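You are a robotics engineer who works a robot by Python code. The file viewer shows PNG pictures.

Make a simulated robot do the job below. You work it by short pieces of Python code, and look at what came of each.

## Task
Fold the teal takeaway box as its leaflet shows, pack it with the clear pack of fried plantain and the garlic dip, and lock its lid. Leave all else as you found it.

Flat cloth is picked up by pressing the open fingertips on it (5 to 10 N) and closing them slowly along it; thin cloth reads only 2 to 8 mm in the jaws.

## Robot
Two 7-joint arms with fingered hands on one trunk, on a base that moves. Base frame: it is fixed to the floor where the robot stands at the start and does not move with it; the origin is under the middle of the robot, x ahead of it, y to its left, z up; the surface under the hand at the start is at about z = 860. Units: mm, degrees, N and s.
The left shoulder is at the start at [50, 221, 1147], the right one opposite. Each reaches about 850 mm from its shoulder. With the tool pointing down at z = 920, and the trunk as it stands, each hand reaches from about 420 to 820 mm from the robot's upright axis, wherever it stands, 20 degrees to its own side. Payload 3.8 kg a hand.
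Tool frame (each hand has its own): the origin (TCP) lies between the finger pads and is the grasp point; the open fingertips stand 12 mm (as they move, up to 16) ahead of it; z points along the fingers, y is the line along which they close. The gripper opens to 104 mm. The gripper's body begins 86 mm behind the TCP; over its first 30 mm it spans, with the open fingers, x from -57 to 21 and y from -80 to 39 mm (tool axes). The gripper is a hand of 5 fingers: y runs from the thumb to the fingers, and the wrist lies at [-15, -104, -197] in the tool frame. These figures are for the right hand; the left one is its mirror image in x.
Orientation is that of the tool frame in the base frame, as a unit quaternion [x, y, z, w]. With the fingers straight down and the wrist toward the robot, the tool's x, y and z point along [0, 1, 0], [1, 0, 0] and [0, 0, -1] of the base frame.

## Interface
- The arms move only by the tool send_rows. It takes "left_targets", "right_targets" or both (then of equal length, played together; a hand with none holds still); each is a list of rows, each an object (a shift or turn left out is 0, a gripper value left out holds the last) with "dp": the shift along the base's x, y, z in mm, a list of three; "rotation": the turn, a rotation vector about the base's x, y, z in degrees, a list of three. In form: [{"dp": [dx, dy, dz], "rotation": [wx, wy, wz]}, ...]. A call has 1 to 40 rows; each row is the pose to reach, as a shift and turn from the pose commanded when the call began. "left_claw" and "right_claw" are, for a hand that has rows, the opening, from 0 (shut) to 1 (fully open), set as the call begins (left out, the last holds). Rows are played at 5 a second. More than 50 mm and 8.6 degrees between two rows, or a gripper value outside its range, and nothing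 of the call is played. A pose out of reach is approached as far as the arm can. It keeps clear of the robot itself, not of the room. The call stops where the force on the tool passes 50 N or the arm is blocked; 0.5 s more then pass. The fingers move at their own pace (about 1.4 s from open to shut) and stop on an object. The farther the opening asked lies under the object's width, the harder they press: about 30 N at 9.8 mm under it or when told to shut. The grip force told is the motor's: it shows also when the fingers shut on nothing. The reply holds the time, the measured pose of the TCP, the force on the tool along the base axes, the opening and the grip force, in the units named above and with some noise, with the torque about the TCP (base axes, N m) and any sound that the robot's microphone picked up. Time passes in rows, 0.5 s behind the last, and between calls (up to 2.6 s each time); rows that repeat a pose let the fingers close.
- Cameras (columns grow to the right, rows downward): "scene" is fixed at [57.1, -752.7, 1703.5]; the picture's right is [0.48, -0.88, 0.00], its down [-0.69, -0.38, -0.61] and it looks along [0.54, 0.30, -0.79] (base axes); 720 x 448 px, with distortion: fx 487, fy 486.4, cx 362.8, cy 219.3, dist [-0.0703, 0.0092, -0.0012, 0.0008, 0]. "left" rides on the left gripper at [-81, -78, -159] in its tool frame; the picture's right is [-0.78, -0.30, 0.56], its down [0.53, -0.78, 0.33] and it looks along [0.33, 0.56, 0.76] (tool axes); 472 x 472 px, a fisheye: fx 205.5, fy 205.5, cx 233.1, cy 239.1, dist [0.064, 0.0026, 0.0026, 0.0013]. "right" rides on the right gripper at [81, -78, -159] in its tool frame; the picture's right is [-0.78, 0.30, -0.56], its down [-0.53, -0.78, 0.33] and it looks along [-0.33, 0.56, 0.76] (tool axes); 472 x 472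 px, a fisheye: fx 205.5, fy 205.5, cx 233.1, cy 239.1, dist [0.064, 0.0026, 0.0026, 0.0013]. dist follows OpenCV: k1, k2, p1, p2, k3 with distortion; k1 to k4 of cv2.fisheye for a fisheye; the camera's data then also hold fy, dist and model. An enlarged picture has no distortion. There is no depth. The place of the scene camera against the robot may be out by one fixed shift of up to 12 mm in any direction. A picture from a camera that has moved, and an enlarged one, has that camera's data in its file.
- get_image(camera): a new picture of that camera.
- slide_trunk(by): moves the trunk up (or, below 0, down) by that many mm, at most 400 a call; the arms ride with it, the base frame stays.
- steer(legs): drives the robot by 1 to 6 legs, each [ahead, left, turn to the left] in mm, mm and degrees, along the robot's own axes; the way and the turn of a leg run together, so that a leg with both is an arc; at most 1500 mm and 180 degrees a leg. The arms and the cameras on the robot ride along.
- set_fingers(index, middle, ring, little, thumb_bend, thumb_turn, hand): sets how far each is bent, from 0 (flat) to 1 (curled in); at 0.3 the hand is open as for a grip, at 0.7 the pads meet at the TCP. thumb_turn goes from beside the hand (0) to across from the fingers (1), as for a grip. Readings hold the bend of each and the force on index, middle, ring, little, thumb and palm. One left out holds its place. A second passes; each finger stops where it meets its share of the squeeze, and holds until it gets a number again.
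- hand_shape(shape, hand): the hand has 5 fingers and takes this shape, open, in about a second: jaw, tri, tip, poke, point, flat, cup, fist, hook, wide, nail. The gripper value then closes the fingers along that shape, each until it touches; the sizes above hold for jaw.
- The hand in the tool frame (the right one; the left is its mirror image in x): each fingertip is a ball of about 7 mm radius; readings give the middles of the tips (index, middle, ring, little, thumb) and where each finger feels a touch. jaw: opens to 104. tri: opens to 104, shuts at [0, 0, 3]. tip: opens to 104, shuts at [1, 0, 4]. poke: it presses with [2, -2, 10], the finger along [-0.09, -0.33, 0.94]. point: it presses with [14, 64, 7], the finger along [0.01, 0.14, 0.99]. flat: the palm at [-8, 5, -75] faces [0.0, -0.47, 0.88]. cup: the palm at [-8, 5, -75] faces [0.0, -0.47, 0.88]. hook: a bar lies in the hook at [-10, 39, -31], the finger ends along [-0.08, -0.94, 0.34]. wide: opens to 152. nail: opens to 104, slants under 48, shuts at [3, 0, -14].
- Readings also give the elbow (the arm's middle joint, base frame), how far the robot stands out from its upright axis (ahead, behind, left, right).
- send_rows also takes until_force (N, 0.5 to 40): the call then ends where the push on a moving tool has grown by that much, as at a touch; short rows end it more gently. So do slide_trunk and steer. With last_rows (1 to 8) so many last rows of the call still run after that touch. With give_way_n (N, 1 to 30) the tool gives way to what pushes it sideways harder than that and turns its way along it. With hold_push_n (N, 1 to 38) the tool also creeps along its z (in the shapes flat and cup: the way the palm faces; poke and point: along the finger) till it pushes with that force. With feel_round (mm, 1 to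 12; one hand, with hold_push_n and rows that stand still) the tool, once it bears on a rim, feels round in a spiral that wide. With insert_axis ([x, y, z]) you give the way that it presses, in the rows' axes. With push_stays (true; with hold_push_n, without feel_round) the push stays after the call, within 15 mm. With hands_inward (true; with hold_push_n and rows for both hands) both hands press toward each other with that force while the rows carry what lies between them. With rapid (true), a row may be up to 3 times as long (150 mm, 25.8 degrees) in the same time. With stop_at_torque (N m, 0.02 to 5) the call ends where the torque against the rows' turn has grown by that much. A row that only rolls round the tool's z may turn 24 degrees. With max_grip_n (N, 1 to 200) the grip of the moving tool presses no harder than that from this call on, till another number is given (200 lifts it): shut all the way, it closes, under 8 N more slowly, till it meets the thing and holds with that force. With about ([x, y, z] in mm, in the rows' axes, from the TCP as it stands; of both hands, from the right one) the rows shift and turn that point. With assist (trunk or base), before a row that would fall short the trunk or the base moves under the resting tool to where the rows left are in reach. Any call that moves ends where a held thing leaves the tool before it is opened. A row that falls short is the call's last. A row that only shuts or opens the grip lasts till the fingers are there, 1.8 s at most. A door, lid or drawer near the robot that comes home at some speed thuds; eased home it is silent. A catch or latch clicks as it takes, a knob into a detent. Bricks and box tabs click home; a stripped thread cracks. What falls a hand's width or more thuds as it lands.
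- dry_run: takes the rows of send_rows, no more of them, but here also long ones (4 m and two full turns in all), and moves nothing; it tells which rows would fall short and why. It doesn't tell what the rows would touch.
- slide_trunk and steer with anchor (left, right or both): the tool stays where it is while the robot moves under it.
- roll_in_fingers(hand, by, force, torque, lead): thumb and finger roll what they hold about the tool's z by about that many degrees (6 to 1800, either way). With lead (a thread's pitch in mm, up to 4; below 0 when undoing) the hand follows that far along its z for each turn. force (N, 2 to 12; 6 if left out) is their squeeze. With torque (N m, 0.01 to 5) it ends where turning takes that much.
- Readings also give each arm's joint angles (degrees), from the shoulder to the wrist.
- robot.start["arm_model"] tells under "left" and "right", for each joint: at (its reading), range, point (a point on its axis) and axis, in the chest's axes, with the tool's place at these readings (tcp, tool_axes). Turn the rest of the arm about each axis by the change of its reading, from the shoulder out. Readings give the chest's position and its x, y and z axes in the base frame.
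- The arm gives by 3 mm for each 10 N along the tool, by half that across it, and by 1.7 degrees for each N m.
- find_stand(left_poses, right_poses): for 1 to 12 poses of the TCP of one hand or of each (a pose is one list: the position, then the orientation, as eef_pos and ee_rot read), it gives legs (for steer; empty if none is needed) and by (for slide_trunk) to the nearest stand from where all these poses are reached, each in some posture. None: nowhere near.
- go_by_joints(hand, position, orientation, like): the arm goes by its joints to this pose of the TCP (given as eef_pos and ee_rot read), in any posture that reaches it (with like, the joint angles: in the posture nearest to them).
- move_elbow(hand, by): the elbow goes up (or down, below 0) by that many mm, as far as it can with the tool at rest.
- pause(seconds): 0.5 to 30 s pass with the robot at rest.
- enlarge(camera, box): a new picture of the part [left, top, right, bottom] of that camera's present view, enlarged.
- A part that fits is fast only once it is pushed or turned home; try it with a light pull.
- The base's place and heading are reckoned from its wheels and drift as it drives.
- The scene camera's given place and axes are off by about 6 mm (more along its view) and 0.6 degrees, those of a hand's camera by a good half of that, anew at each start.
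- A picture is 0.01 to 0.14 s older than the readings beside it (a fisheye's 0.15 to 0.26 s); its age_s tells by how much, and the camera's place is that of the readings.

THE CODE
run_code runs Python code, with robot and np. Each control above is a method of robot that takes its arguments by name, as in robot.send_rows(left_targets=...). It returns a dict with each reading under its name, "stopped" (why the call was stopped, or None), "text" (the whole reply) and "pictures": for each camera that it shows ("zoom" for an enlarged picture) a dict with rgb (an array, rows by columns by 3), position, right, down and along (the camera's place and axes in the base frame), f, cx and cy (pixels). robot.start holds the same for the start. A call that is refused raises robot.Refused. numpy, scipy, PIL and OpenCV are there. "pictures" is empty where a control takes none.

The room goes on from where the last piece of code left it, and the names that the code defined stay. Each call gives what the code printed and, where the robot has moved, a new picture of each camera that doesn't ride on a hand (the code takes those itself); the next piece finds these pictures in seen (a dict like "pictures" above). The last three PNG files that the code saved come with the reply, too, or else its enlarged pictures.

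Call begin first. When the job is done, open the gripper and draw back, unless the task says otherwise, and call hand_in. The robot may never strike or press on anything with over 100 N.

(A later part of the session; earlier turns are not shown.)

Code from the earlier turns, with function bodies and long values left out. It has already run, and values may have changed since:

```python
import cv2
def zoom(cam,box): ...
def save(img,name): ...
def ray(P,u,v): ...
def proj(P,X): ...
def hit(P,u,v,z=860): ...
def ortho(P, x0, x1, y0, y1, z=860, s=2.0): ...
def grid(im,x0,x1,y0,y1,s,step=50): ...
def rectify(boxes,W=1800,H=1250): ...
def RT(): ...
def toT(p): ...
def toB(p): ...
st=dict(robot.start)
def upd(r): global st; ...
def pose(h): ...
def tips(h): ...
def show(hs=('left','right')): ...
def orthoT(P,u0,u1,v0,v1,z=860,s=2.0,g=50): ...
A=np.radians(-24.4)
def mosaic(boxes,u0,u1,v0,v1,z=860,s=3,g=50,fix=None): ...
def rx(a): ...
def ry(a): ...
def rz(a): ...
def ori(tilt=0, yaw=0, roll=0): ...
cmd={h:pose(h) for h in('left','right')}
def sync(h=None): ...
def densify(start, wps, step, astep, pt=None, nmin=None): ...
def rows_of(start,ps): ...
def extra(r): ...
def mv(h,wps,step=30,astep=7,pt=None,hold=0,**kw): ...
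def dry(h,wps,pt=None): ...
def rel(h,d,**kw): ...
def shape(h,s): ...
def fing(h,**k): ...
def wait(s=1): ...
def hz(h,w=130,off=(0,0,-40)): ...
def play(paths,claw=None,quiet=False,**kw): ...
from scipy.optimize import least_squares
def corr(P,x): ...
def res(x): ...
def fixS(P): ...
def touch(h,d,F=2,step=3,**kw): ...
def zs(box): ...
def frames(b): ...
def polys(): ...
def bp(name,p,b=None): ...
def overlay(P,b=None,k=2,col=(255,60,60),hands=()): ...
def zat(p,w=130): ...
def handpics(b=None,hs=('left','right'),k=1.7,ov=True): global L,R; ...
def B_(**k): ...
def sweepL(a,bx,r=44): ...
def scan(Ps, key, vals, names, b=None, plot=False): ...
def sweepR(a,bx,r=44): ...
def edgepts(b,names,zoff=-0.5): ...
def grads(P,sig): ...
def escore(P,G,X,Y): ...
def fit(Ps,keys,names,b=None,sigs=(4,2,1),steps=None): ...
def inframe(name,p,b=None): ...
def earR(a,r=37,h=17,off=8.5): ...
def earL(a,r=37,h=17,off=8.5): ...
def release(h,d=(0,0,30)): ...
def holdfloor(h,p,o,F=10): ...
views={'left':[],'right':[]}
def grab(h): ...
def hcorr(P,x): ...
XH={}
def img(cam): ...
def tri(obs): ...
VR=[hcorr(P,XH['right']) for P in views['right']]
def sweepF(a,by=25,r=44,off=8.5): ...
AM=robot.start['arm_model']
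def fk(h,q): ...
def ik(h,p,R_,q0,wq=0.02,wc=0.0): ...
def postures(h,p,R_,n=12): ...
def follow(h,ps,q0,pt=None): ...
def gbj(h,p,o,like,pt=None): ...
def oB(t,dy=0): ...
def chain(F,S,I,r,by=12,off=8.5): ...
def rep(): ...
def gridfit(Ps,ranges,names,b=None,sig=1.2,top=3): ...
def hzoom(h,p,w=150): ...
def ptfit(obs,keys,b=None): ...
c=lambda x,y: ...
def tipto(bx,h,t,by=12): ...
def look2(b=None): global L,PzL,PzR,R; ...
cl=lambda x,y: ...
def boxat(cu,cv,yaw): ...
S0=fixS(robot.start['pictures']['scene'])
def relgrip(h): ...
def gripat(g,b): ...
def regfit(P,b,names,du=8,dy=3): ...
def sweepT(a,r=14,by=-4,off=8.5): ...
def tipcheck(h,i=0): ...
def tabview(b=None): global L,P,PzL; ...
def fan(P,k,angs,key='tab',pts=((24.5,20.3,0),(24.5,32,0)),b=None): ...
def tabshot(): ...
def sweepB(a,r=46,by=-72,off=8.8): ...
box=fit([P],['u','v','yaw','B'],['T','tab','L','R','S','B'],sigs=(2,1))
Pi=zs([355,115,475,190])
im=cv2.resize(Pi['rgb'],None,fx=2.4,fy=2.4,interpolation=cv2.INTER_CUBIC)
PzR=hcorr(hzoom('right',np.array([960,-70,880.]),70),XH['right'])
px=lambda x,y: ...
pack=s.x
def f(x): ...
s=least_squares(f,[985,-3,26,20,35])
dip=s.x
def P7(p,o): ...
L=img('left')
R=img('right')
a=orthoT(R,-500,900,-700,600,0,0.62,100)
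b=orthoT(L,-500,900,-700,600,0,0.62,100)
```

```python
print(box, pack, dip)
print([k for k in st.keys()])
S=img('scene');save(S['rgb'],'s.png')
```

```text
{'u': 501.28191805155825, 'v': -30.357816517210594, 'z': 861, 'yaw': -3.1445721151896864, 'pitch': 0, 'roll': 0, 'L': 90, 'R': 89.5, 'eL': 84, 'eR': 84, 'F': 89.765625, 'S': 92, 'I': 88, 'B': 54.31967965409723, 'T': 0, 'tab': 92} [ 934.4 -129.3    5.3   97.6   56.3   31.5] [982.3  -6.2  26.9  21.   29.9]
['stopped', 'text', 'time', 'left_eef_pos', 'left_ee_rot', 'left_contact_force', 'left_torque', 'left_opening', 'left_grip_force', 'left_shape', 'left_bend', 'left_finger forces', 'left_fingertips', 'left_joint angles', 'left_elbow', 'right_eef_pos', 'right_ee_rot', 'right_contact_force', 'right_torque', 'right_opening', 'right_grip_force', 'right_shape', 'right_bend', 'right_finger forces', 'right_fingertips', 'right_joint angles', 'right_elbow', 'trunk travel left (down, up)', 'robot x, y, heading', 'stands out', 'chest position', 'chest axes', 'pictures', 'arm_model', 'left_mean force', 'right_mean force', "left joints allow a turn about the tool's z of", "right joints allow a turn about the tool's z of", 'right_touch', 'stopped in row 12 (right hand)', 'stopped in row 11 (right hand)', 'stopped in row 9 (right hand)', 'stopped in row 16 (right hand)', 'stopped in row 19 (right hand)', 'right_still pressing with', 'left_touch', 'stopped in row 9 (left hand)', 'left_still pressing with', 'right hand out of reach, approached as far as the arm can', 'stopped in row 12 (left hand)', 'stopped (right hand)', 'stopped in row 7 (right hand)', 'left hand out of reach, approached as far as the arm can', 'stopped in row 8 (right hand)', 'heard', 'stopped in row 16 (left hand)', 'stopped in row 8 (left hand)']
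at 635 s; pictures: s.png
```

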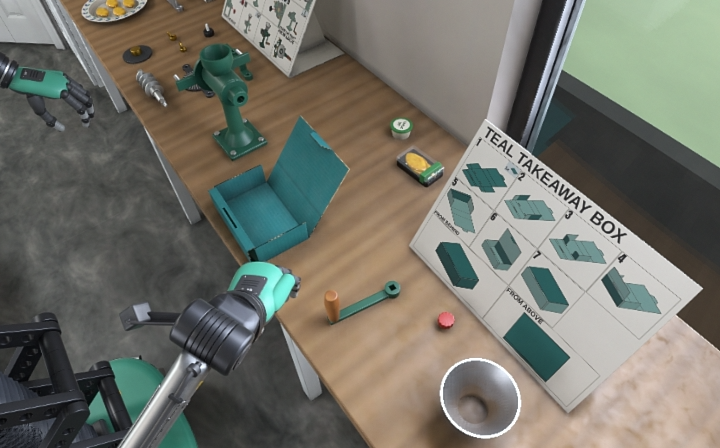

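```python
Z=zs([375,105,470,195]);save(Z['rgb'],'z.png');print(Z['rgb'].shape)
Z2=zs([190,100,370,270]);save(overlay(Z2,box,1),'z2.png')
print(st['robot x, y, heading'],st['trunk travel left (down, up)'],st['stands out'],toT(st['chest position']))
```

```text
(450, 720, 3)
[-52.1, 22.2, -26.1] [-237.0, 219.0] [574.0, 359.0, 574.0, 566.0] [ -50.8   -1.6 1166.6]
at 635 s; pictures: z.png, z2.png
```

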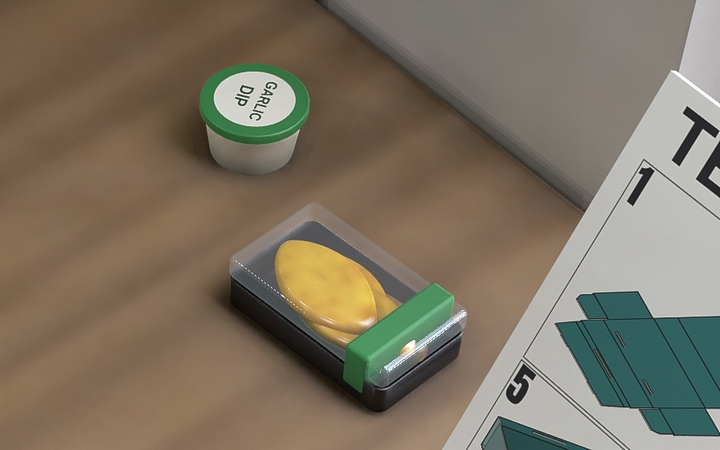

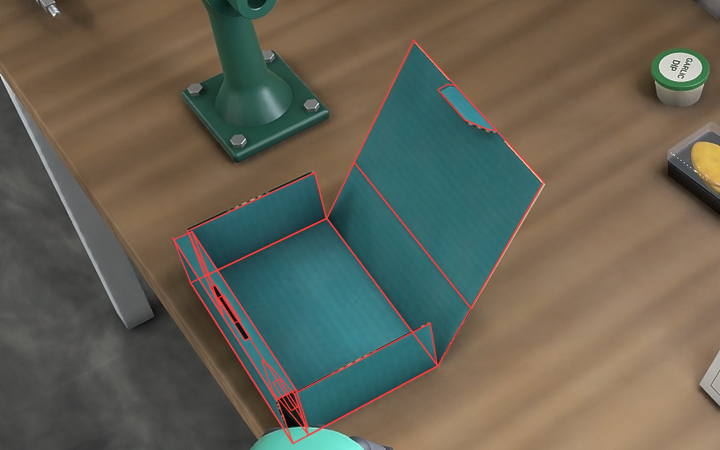

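```python
def basepose():
    x,y,hd=st['robot x, y, heading'];p=toT([x,y,0]);return p[0],p[1],hd-np.degrees(A)
def drive(u,v,hd,**kw):
    u0,v0,h0=basepose();legs=[]
    if abs(hd-h0)>0.7: legs.append([0,0,float(hd-h0)])
    else: hd=h0
    d=rz(-hd).apply([u-u0,v-v0,0])
    if np.hypot(d[0],d[1])>3: legs.append([float(d[0]),float(d[1]),0])
    r=upd(robot.steer(legs=legs,**kw));print(extra(r),np.round(basepose(),1));wait(0.7);sync();show()
print(basepose())
sync()
mv('right',[((439,-330,1140),ori(5,30)),((430,-300,1140),ori(5,-12))],hold=1,claw=0.75,max_grip_n=12)
show()
```

```text
(np.float64(-56.61753707010665), np.float64(-1.3055635239614982), np.float64(-1.7000000000000028))
right p [ 430.4 -299.3 1139.6] y [0.97, -0.21, 0.09] z [0.09, -0.01, -1.0] F [ 0.4 -0.4 -0.4] open 75.8 ff [0.1, 0.1, 0.1, 0.0, 0.0, 0.0] J [103, 71, -68, 118, 70, -90, 53] elb [90, -492, 1184]
 t 637.4 stopped None
left p [ 338.8  310.  1029.5] y [0.9, -0.42, 0.08] z [0.08, -0.03, -1.0] F [-0.5 -1.1 -0.3] open 40.2 ff [0.0, 0.0, 0.0, 0.1, 0.0, 0.1] J [86, 109, -70, 135, 97, -53, 4] elb [-67, 503, 1185]
right p [ 430.4 -299.3 1139.6] y [0.97, -0.21, 0.09] z [0.09, -0.01, -1.0] F [ 0.4 -0.4 -0.4] open 75.8 ff [0.1, 0.1, 0.1, 0.0, 0.0, 0.0] J [103, 71, -68, 118, 70, -90, 53] elb [90, -492, 1184]
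 t 637.4 stopped None
at 637 s; pictures: scene
```

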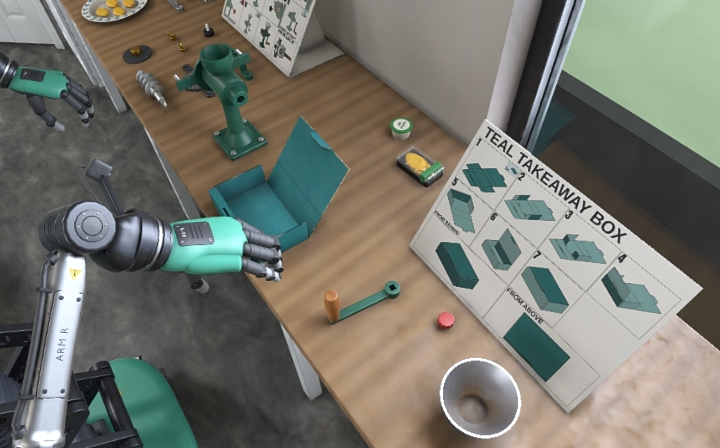

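```python
print(AM['right']['range'])
drive(150,-10,22)
```

```text
[[-66.0, 170.0], [-23.0, 147.0], [-147.0, 147.0], [2.0, 144.0], [-164.0, 164.0], [-115.0, 115.0], [-172.0, 172.0]]
[] [148.6 -10.1  21.5]
left p [ 386.5  431.3 1031.4] y [1.0, -0.03, 0.08] z [0.08, 0.0, -1.0] F [0.4 0.1 0.7] open 40.2 ff [0.0, 0.0, 0.1, 0.0, 0.0, 0.1] J [86, 109, -70, 135, 97, -53, 4] elb [-59, 452, 1189]
right p [ 715.1  -90.7 1139.5] y [0.98, 0.19, 0.09] z [0.09, 0.02, -1.0] F [ 0.6 -0.7  0.5] open 75.8 ff [0.0, 0.1, 0.1, 0.0, 0.0, 0.0] J [103, 71, -68, 118, 70, -90, 53] elb [481, -404, 1186]
 t 642.0 stopped None
at 642 s; pictures: scene
```

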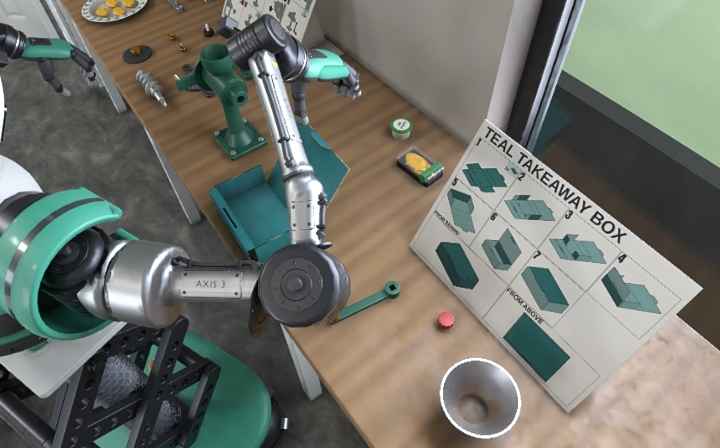

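```python
q=np.array(st['right_joint angles'])
for nm,ps in [('pack',[((850,-120,1100),ori(5,5)),((934,-122,1000),ori(5,5)),((934,-122,877),ori(5,5))]),('dip',[((850,-20,1100),ori(8,20)),((982,-6,1000),ori(8,20)),((982,-6,880),ori(8,20))])]:
    print(nm)
    o=follow('right',ps,q)
    for qq,_,_ in o: print('   pts',fk('right',qq)[2][[1,3,5]].round().tolist())
dry('right',[((850,-120,1100),ori(5,5)),((934,-122,1000),ori(5,5)),((934,-122,877),ori(5,5))])
dry('right',[((850,-20,1100),ori(8,20)),((982,-6,1000),ori(8,20)),((982,-6,880),ori(8,20))])
R=img('right');save(overlay(R,box,2),'r.png')
save(tipcheck('right',4),'t.png')
```

```text
pack
[99, 62, -73, 90, 62, -79, 44] 0.0 36
[91, 52, -76, 68, 59, -62, 37] 0.0 53
[80, 50, -79, 65, 54, -49, 43] 0.0 63
   pts [[270.0, -200.0, 1163.0], [512.0, -366.0, 1179.0], [731.0, -146.0, 1287.0]]
   pts [[270.0, -200.0, 1163.0], [537.0, -321.0, 1149.0], [815.0, -148.0, 1187.0]]
   pts [[270.0, -200.0, 1163.0], [534.0, -315.0, 1107.0], [815.0, -148.0, 1064.0]]
dip
[99, 52, -73, 87, 64, -72, 37] 0.0 43
[93, 27, -72, 35, 67, -52, 11] 0.0 33
[83, 22, -72, 26, 68, -39, 7] 0.0 24
   pts [[270.0, -200.0, 1163.0], [536.0, -323.0, 1177.0], [732.0, -79.0, 1281.0]]
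   pts [[270.0, -200.0, 1163.0], [564.0, -197.0, 1153.0], [864.0, -65.0, 1181.0]]
   pts [[270.0, -200.0, 1163.0], [557.0, -174.0, 1104.0], [864.0, -65.0, 1061.0]]
every row is in reach
right fingertips at the last pose, as now bent (base frame): [[845.0, -506.0, 877.0], [839.0, -522.0, 878.0], [833.0, -538.0, 881.0], [829.0, -551.0, 895.0], [756.0, -481.0, 870.0]]
every row is in reach
right fingertips at the last pose, as now bent (base frame): [[938.0, -408.0, 882.0], [936.0, -425.0, 883.0], [934.0, -442.0, 886.0], [932.0, -456.0, 900.0], [845.0, -407.0, 870.0]]
at 642 s; pictures: scene, r.png, t.png
```

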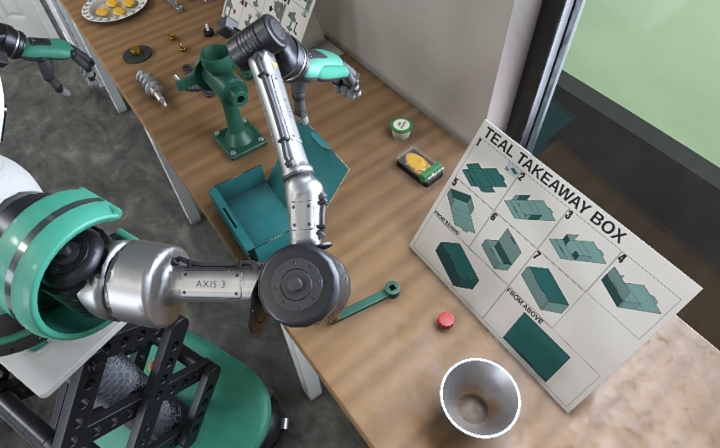

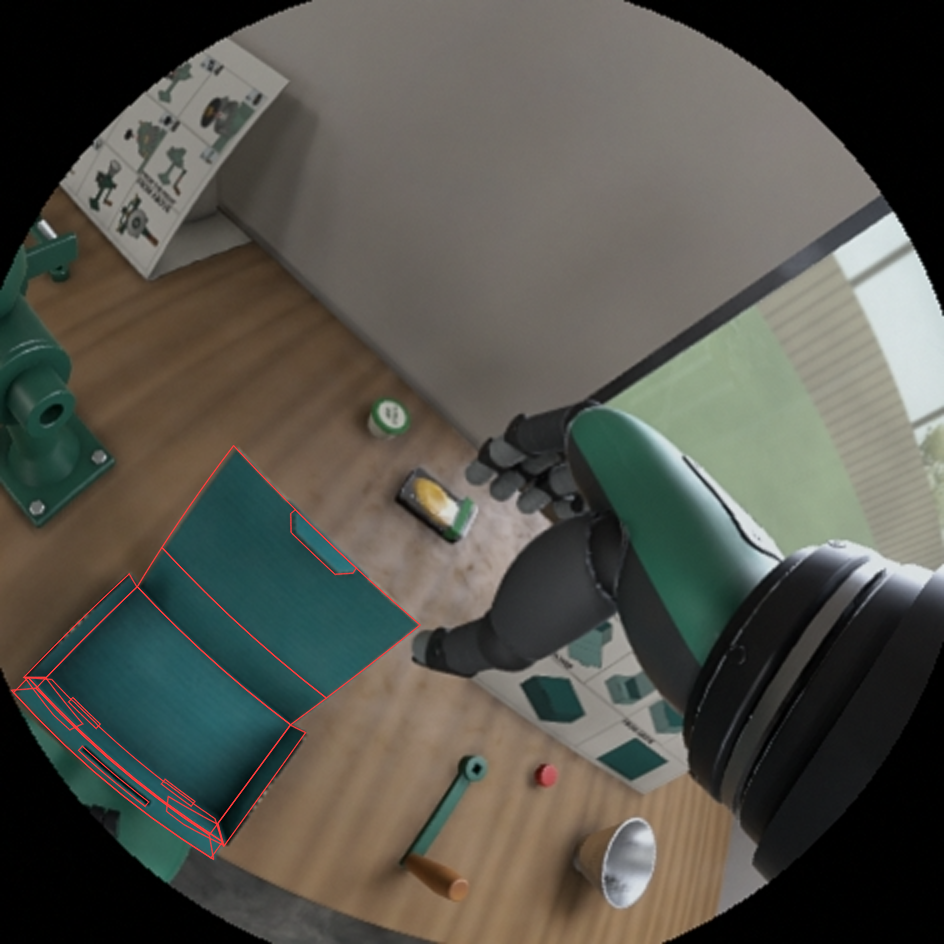

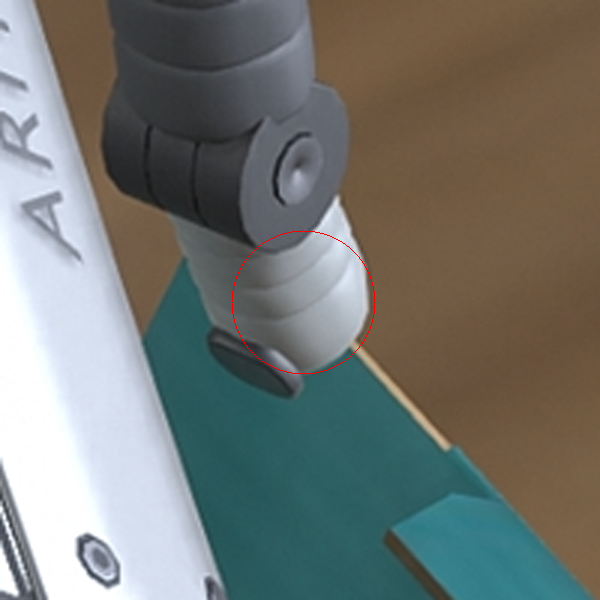

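```python
oP=ori(0,5.3)
mv('right',[((850,-120,1110),oP),((934,-121,1010),oP),((934,-121,950),oP)],hold=2)
def drawpack(P,pk,k=1,im=None):
    if im is None: im=cv2.resize(np.ascontiguousarray(P['rgb']),None,fx=k,fy=k,interpolation=cv2.INTER_CUBIC)
    z0=pk[6] if len(pk)>6 else 860
    c=np.array([[1,1],[1,-1],[-1,-1],[-1,1],[1,1]])*[pk[4]/2,pk[3]/2]
    for z in (0,pk[5]):
        X=rz(pk[2]).apply(np.c_[c,np.zeros(5)])+[pk[0],pk[1],z0+z]
        X=np.vstack([np.linspace(X[i],X[i+1],6) for i in range(4)])
        uv=(proj(P,toB(X))+.5)*k-.5
        cv2.polylines(im,[np.round(uv*8).astype(np.int32)],False,(255,60,60) if z else (60,60,255),1,cv2.LINE_AA,3)
    return im
def drawdip(P,d,k=1,im=None):
    if im is None: im=cv2.resize(np.ascontiguousarray(P['rgb']),None,fx=k,fy=k,interpolation=cv2.INTER_CUBIC)
    z0=d[5] if len(d)>5 else 860
    a=np.linspace(0,2*np.pi,40)
    for r_,z in ((d[3],0),(d[2],d[4])):
        X=np.c_[d[0]+r_*np.cos(a),d[1]+r_*np.sin(a),np.full(40,z0+z)]
        uv=(proj(P,toB(X))+.5)*k-.5
        cv2.polylines(im,[np.round(uv*8).astype(np.int32)],False,(255,60,60) if z else (60,60,255),1,cv2.LINE_AA,3)
    return im
R=img('right')
H=hcorr(hzoom('right',(950,-90,875),220),XH['right'])
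save(drawdip(H,dip,im=drawpack(H,pack,1.5),k=1.5),'r.png')
Z=zs([375,105,470,195]);save(drawdip(Z,dip,im=drawpack(Z,pack)),'z.png')
print(tips('right').round(1))
```

```text
right p [ 932.6 -121.6  949.3] y [1.0, 0.09, 0.0] z [0.0, 0.0, -1.0] F [-0.1 -0.2 -0.5] open 75.8 ff [0.0, 0.1, 0.0, 0.1, 0.0, 0.1] J [87, 48, -76, 62, 61, -61, 34] elb [544, -304, 1133]
 t 645.2 stopped None
[[ 978.3 -111.9  945.3]
 [ 979.5 -128.5  946.1]
 [ 981.2 -145.2  949.2]
 [ 983.  -157.9  963.3]
 [ 886.  -126.   946.1]]
at 645 s; pictures: scene, r.png, z.png
```

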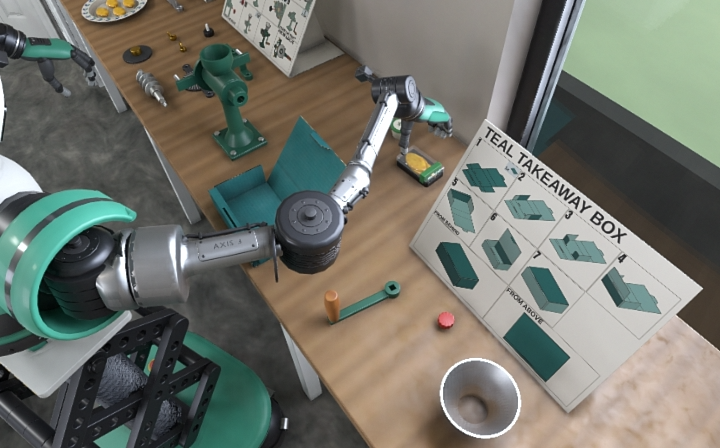

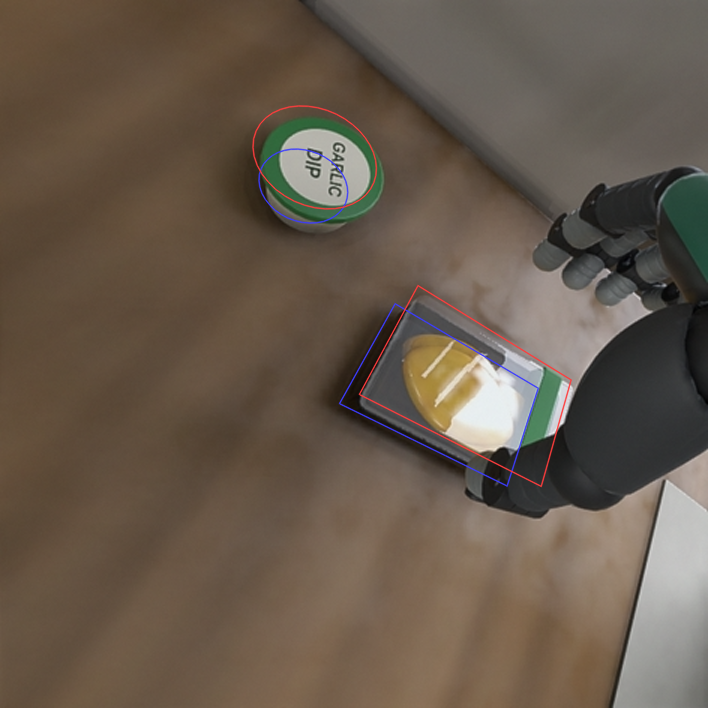

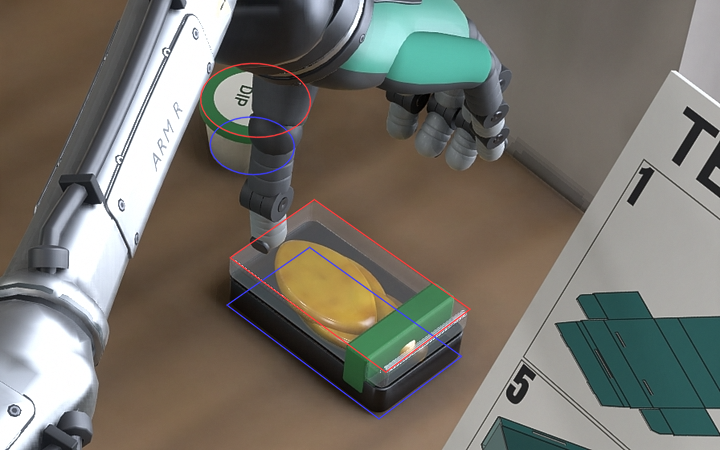

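```python
k=1.5
f_=lambda x,y,z:toT(hit(H,(x+.5)/k-.5,(y+.5)/k-.5,z)).round(1)
for p in [(416,291),(357,403),(571,383)]: print(f_(*p,891.5))
print('dip label centre',f_(324,165,890))
print(rz(pack[2]).apply(np.c_[np.array([[1,1],[-1,1],[1,-1]])*[pack[4]/2,pack[3]/2],np.zeros(3)])+[pack[0],pack[1],891.5])
H2=hcorr(hzoom('right',(934,-125,880),100),XH['right']);save(drawpack(H2,pack,2),'r.png')
H3=hcorr(hzoom('right',(982,-10,880),80),XH['right']);save(drawdip(H3,dip,1.5),'r2.png')
```

```text
[955.  -79.1 891.5]
[898.5 -84.7 891.5]
[ 965.3 -176.3  891.5]
dip label centre [980.2 -10.8 890. ]
[[ 957.9  -78.1  891.5]
 [ 901.9  -83.3  891.5]
 [ 966.9 -175.3  891.5]]
at 645 s; pictures: r.png, r2.png
```

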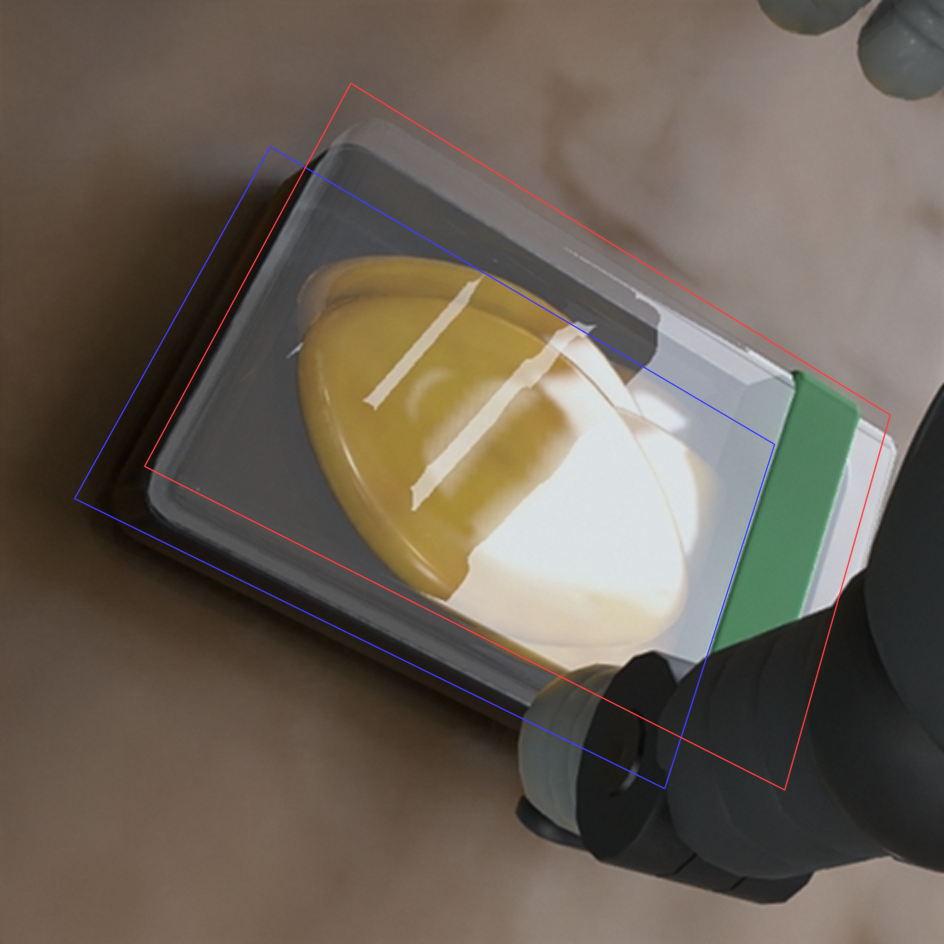

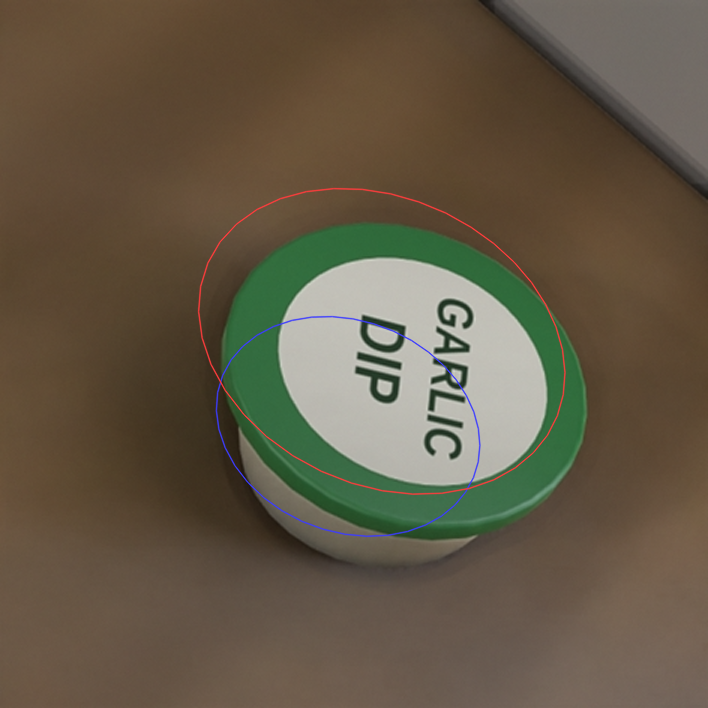

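```python
pack[:2]=[931.6,-130.4];dip[:2]=[980.2,-10.8]
g=np.array([931.8,-126.3,0])
mv('right',[(g+[0,0,915],oP)],hold=1,quiet=True)
mv('right',[(g+[0,0,880],oP)],step=6,until_force=3,hold=1)
print(tips('right').round(1))
R=img('right');H=hcorr(hzoom('right',(931,-130,880),160),XH['right']);save(drawpack(H,pack,1.5),'r.png')
```

```text
right p [ 931.  -126.6  879.1] y [1.0, 0.09, 0.0] z [0.0, 0.0, -1.0] F [-0.5  0.1  0.4] open 75.8 ff [0.0, 0.0, 0.1, 0.1, 0.1, 0.0] J [80, 48, -76, 60, 59, -54, 36] elb [536, -306, 1106]
 t 647.9 stopped None
[[ 976.7 -117.   875.1]
 [ 977.9 -133.5  875.9]
 [ 979.5 -150.2  879. ]
 [ 981.3 -162.9  893.1]
 [ 884.4 -131.   875.9]]
at 648 s; pictures: scene, r.png
```

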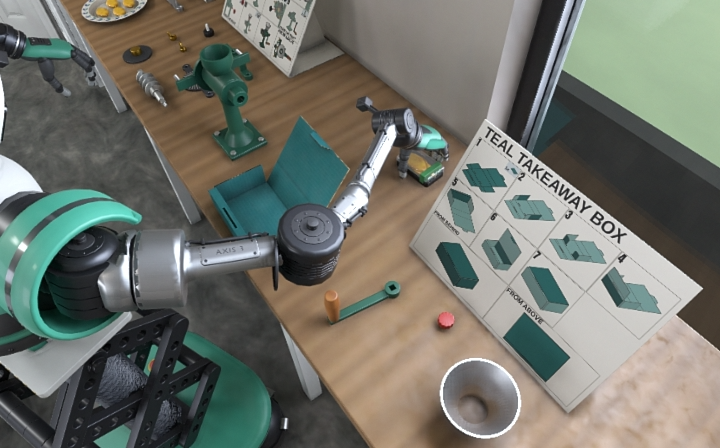

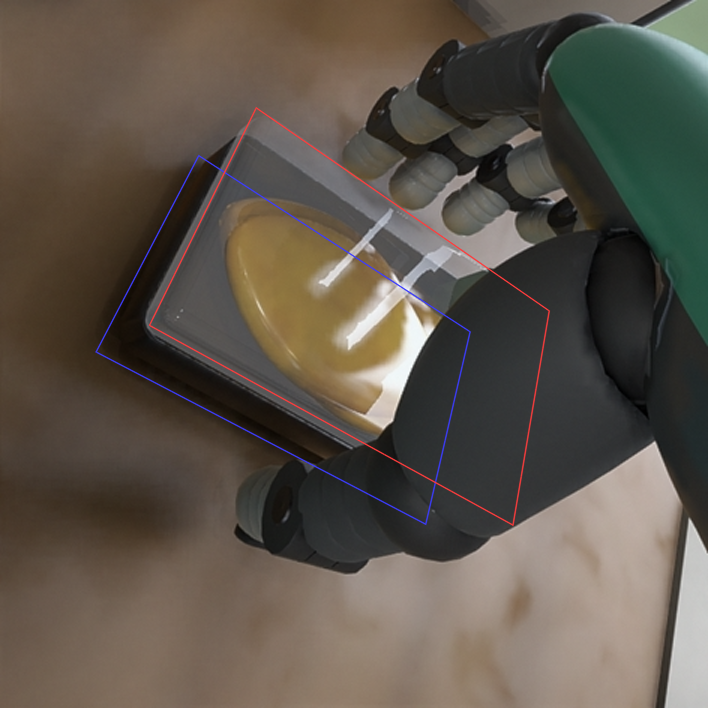

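```python
mv('right',[cmd['right']],hold=7,claw=0.3,max_grip_n=8)
print(st['right_grip_force'],st['right_bend'],st.get('right_touch'));print(tips('right').round(1))
rel('right',(0,0,20),step=5,hold=3)
print(st['right_grip_force'],st.get('right_mean force'))
R=img('right');H=hcorr(hzoom('right',(931,-130,895),160),XH['right'])
save(drawpack(H,np.r_[pack,880],1.5),'r.png')
Z=zs([375,105,470,195]);save(drawpack(Z,np.r_[pack,880]),'z.png')
```

```text
right p [ 930.9 -126.8  879.6] y [1.0, 0.09, 0.0] z [0.0, 0.0, -1.0] F [-1.  -0.2 -0.7] open 52.4 ff [4.6, 2.2, 1.6, 0.0, 8.3, 0.0] J [80, 48, -76, 60, 59, -54, 35] elb [536, -306, 1106]
 t 650.5 stopped None
8.3 [0.5, 0.51, 0.52, 0.53, 0.49, 1.0] [[6.2, 28.1, 4.2], [-9.5, 26.8, 4.2], [-27.4, 26.4, -0.2], None, [0.3, -31.6, 2.6]]
[[ 963.7 -118.2  875.4]
 [ 964.3 -134.4  876.4]
 [ 964.4 -151.4  880. ]
 [ 966.3 -166.7  891.4]
 [ 895.3 -130.   876.3]]
right p [ 931.9 -125.9  899.4] y [1.0, 0.09, 0.0] z [0.0, 0.0, -1.0] F [-0.6 -1.1 -1.4] open 52.4 ff [4.6, 2.3, 1.3, 0.0, 8.3, 0.1] J [83, 49, -78, 61, 61, -55, 35] elb [541, -306, 1120]
 t 652.0 stopped None
8.4 [-0.36, 0.16, -1.09]
at 652 s; pictures: scene, r.png, z.png
```

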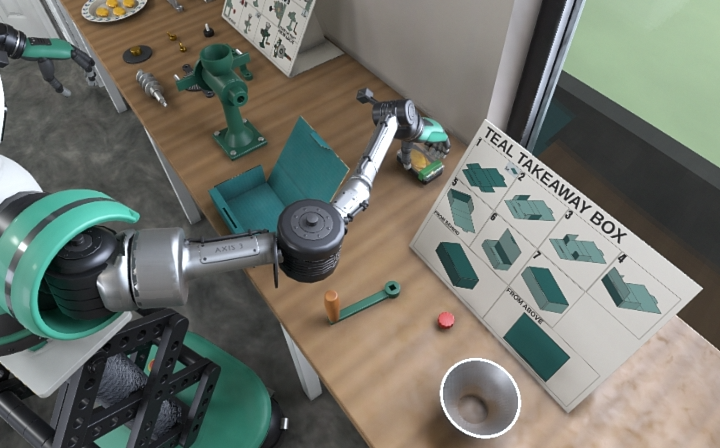

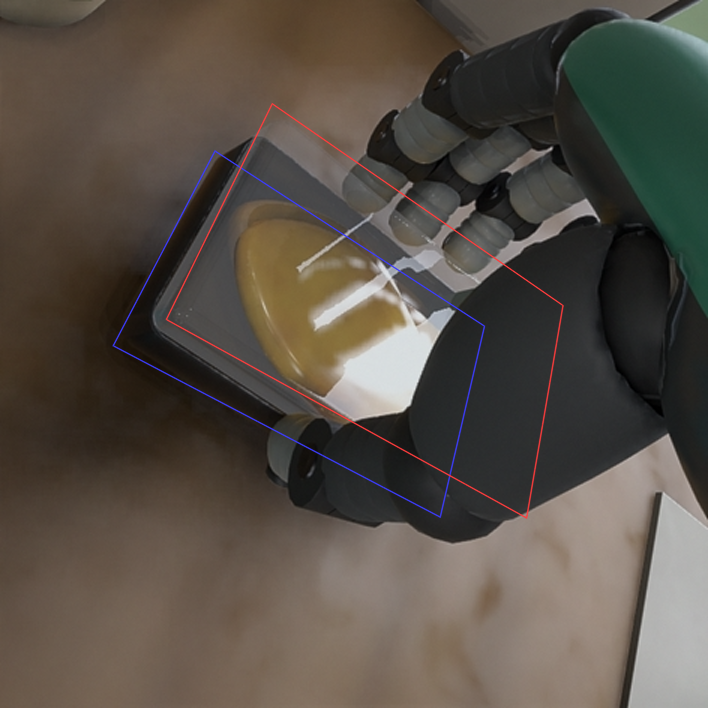

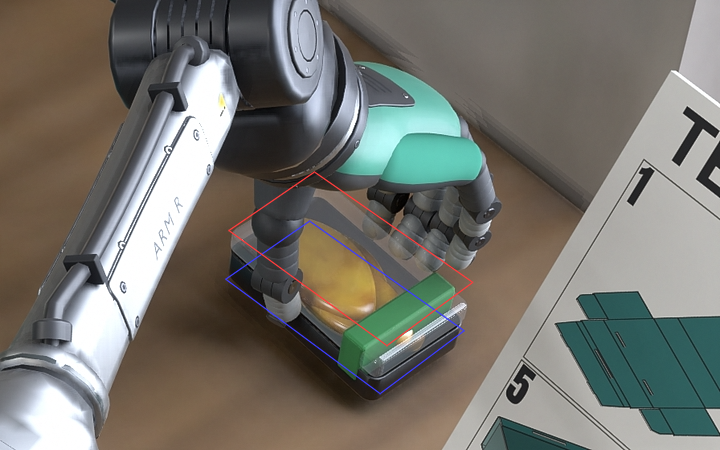

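```python
Za=zs([395,135,460,190]);
wait(2);show('right');print(st['right_mean force'],st.get('right_touch'),st['right_torque'])
Zb=zs([395,135,460,190])
save(np.vstack([Za['rgb'],Zb['rgb']]),'z.png')
R=img('right');H=hcorr(hzoom('right',(931,-125,895),130),XH['right'])
save(cv2.resize(H['rgb'],None,fx=2,fy=2,interpolation=cv2.INTER_CUBIC),'r.png')
```

```text
right p [ 931.9 -125.8  899.3] y [1.0, 0.09, 0.0] z [0.0, 0.0, -1.0] F [ 0.4  0.6 -1.7] open 52.1 ff [5.1, 1.8, 0.8, 0.0, 7.8, 0.0] J [83, 49, -78, 61, 61, -55, 35] elb [541, -306, 1120]
 t 654.0 stopped None
[0.28, 0.02, -1.14] [[7.6, 27.6, 4.0], [-10.1, 27.2, 3.9], [-27.8, 26.1, -0.5], None, [-0.6, -29.7, 4.2]] [0.0, 0.01, 0.0]
at 654 s; pictures: scene, z.png, r.png
```

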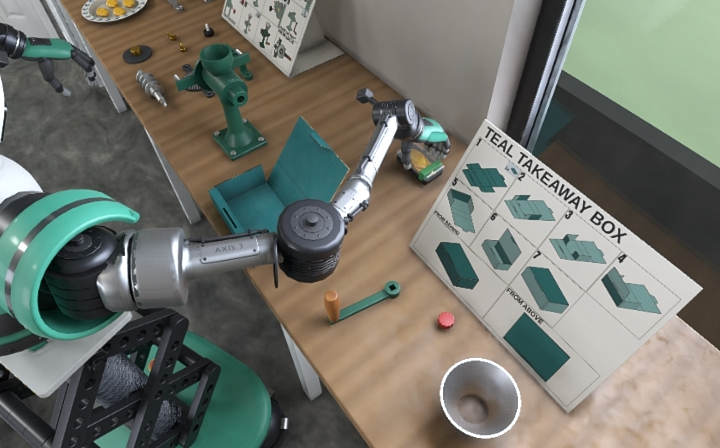

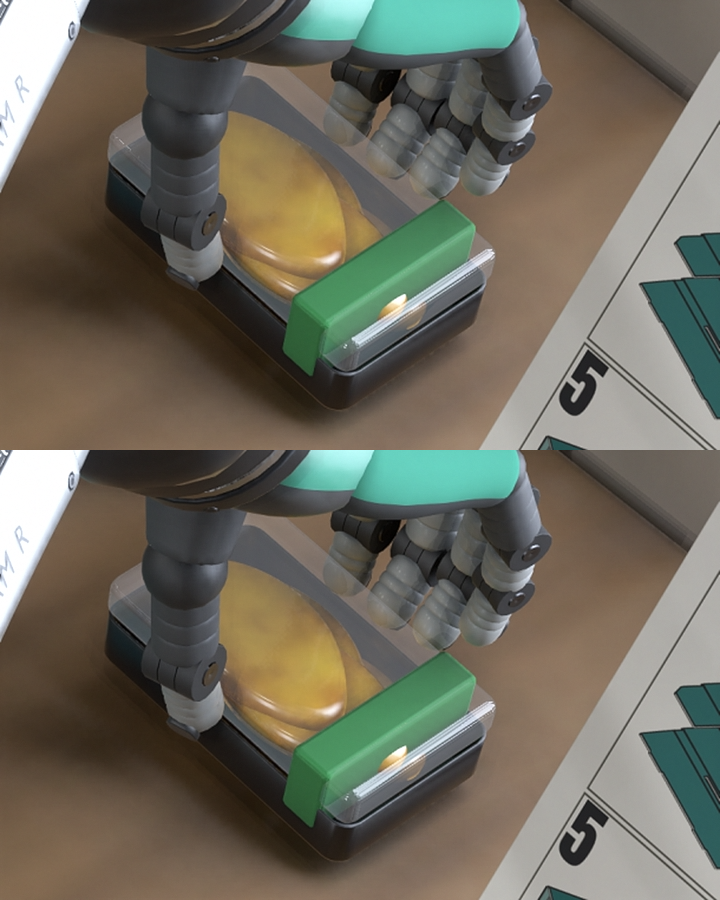

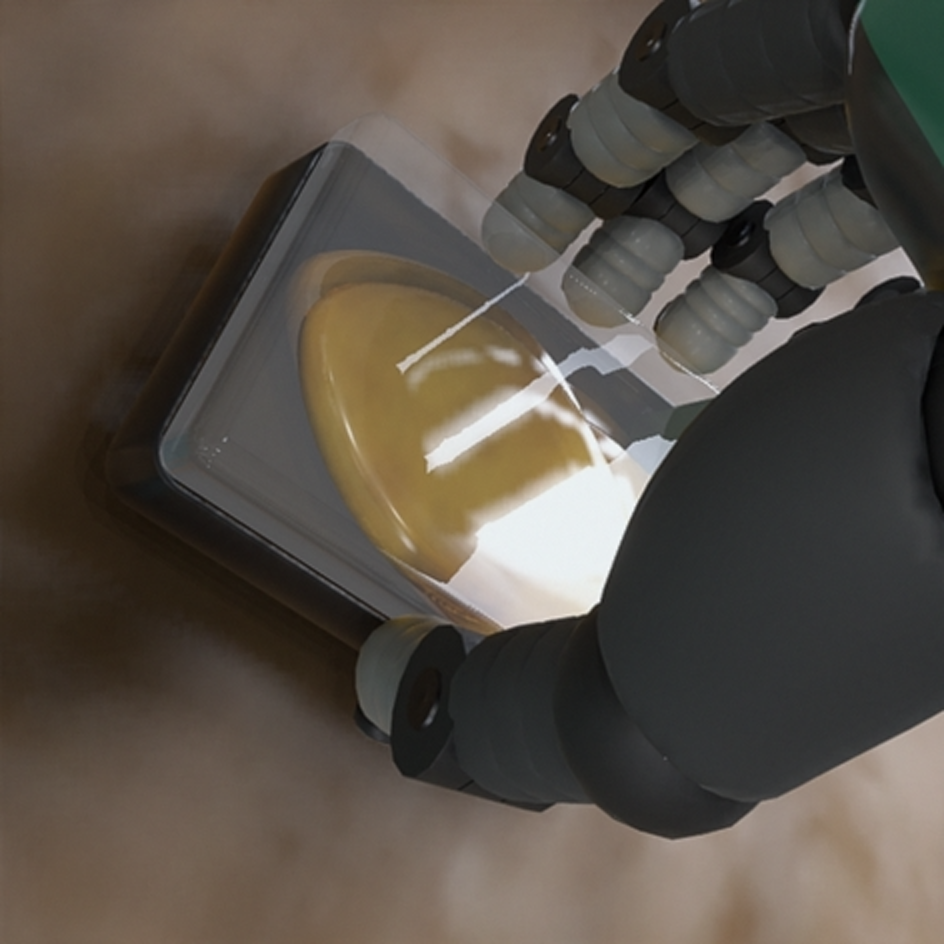

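```python
r=touch('right',(0,0,-20),F=3,step=2)
mv('right',[cmd['right']],hold=5,claw=0.72)
Zb=zs([395,135,460,190]);save(drawpack(Zb,pack),'z.png')
R=img('right');H=hcorr(hzoom('right',(931,-125,885),130),XH['right'])
save(drawpack(H,pack,2),'r.png');print(tips('right').round(1))
```

```text
>> stopped in row 9 (right hand): the force on the tool changed by as much as was asked; the commanded pose now lies on the row's line, as far along as the tool got
right p [ 932.6 -126.2  886.1] y [1.0, 0.09, 0.0] z [0.0, 0.0, -1.0] F [ 0.1 -0.4  0. ] open 52.1 ff [4.9, 1.9, 1.0, 0.1, 7.7, 0.0] J [82, 48, -78, 61, 60, -54, 36] elb [538, -305, 1112]
 t 656.8 stopped None
  tips [[965.4, -117.6, 881.9], [966.2, -134.9, 882.4], [897.0, -129.4, 882.8]] stopped in row 9 (right hand): the force on the tool changed by as much as was asked; the commanded pose now lies on the row's line, as far along as the tool got
right p [ 932.6 -126.1  886. ] y [1.0, 0.09, 0.0] z [0.0, 0.0, -1.0] F [-0.1 -0.5 -0.1] open 77.1 ff [0.0, 0.0, 0.1, 0.0, 0.0, 0.0] J [82, 48, -78, 61, 60, -54, 36] elb [538, -305, 1112]
 t 659.0 stopped None
[[ 975.8 -116.4  882.8]
 [ 978.1 -133.2  881.3]
 [ 980.1 -148.2  885.8]
 [ 982.3 -164.2  899.7]
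 [ 888.2 -130.   882.8]]
at 659 s; pictures: scene, z.png, r.png
```

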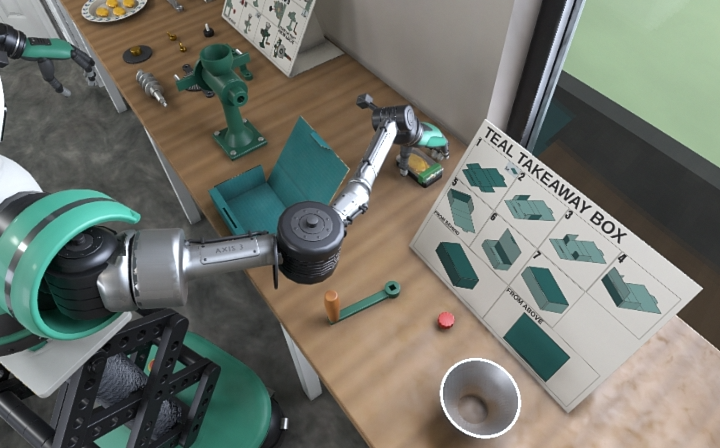

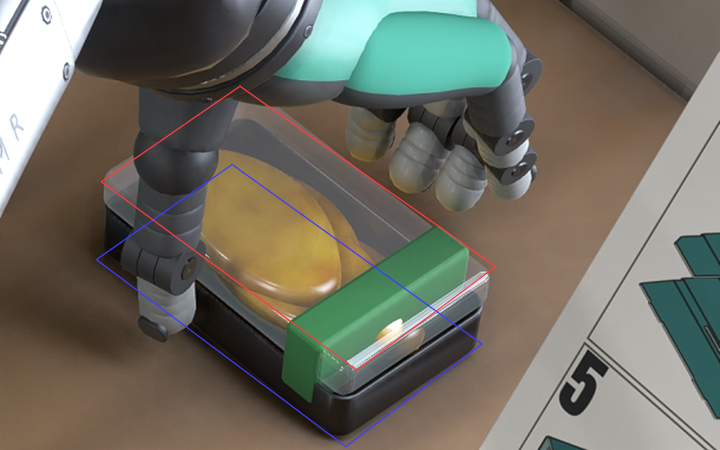

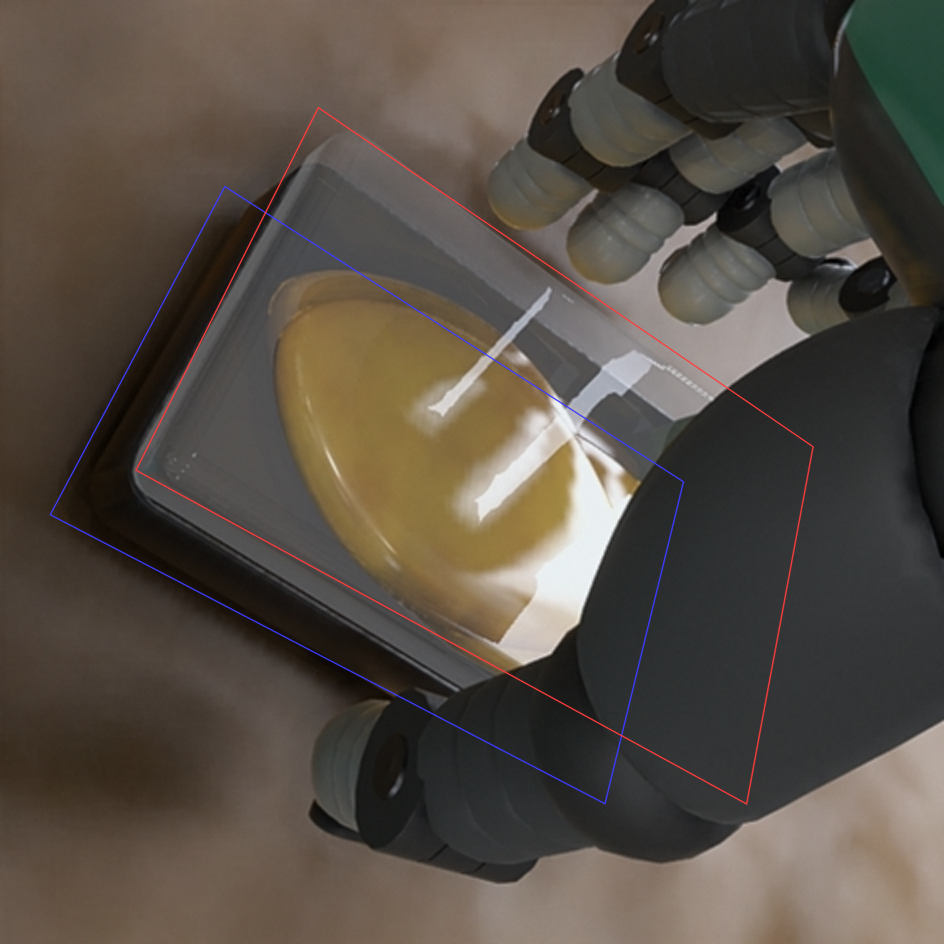

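```python
oP=ori(0,3.5)
g=np.array([930.8,-130.0,876])
mv('right',[(g+[0,0,10],oP)],hold=1,quiet=True)
mv('right',[(g,oP)],step=4,until_force=3,hold=1)
mv('right',[cmd['right']],hold=6,claw=0.25,max_grip_n=15)
print(st['right_grip_force'],st['right_bend'],st.get('right_touch'));print(tips('right').round(1))
R=img('right');bx_=[150,170,290,310]
uv=proj(R,toB((931,-120,885)))[0];bx_=[int(uv[0])-65,int(uv[1])-65,int(uv[0])+65,int(uv[1])+65]
hz=lambda:robot.enlarge(camera='right',box=bx_)['pictures']['zoom']['rgb']
h0=hz();z0=zs([395,125,460,190])['rgb']
rel('right',(0,0,20),step=7,hold=2);h1=hz();z1=zs([395,125,460,190])['rgb']
wait(3);show('right');h2=hz();z2=zs([395,125,460,190])['rgb']
save(np.hstack([h0,h1,h2]),'r.png');save(np.hstack([z[:,120:600] for z in (z0,z1,z2)]),'z.png')
```

```text
right p [ 930.1 -129.4  877.2] y [1.0, 0.06, 0.0] z [0.0, -0.0, -1.0] F [-0.1 -0.5 -0.1] open 77.1 ff [0.1, 0.0, 0.0, 0.0, 0.0, 0.0] J [81, 48, -78, 61, 59, -53, 38] elb [538, -306, 1110]
 t 660.5 stopped None
right p [ 930.2 -129.7  877. ] y [1.0, 0.06, 0.0] z [0.0, -0.0, -1.0] F [-0.3 -0.1 -0.2] open 49.6 ff [7.2, 4.8, 1.6, 1.5, 15.2, 0.1] J [81, 48, -78, 61, 59, -53, 38] elb [538, -306, 1110]
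 t 662.7 stopped None
14.8 [0.51, 0.52, 0.52, 0.55, 0.51, 1.0] [[5.7, 27.0, 3.8], [-11.8, 26.4, 3.8], [-27.1, 25.6, 0.3], [-42.2, 23.6, -11.8], [-0.1, -32.1, 3.4]]
[[ 961.1 -121.5  873. ]
 [ 961.6 -138.8  872.9]
 [ 962.3 -155.   876.8]
 [ 961.5 -170.2  889.3]
 [ 894.7 -132.   874.1]]
right p [ 929.4 -130.1  895. ] y [1.0, 0.06, 0.0] z [0.0, -0.0, -1.0] F [-0.1  0.9 -1.1] open 49.7 ff [7.2, 4.7, 1.7, 1.6, 15.2, 0.0] J [82, 49, -77, 62, 59, -56, 37] elb [538, -307, 1117]
 t 663.8 stopped None
right p [ 929.6 -130.   895. ] y [1.0, 0.06, 0.0] z [0.0, -0.0, -1.0] F [ 0.9  0.1 -0.6] open 49.7 ff [7.3, 4.3, 1.5, 1.7, 14.9, 0.1] J [82, 49, -77, 62, 59, -56, 37] elb [538, -307, 1117]
 t 666.8 stopped None
at 667 s; pictures: scene, r.png, z.png
```

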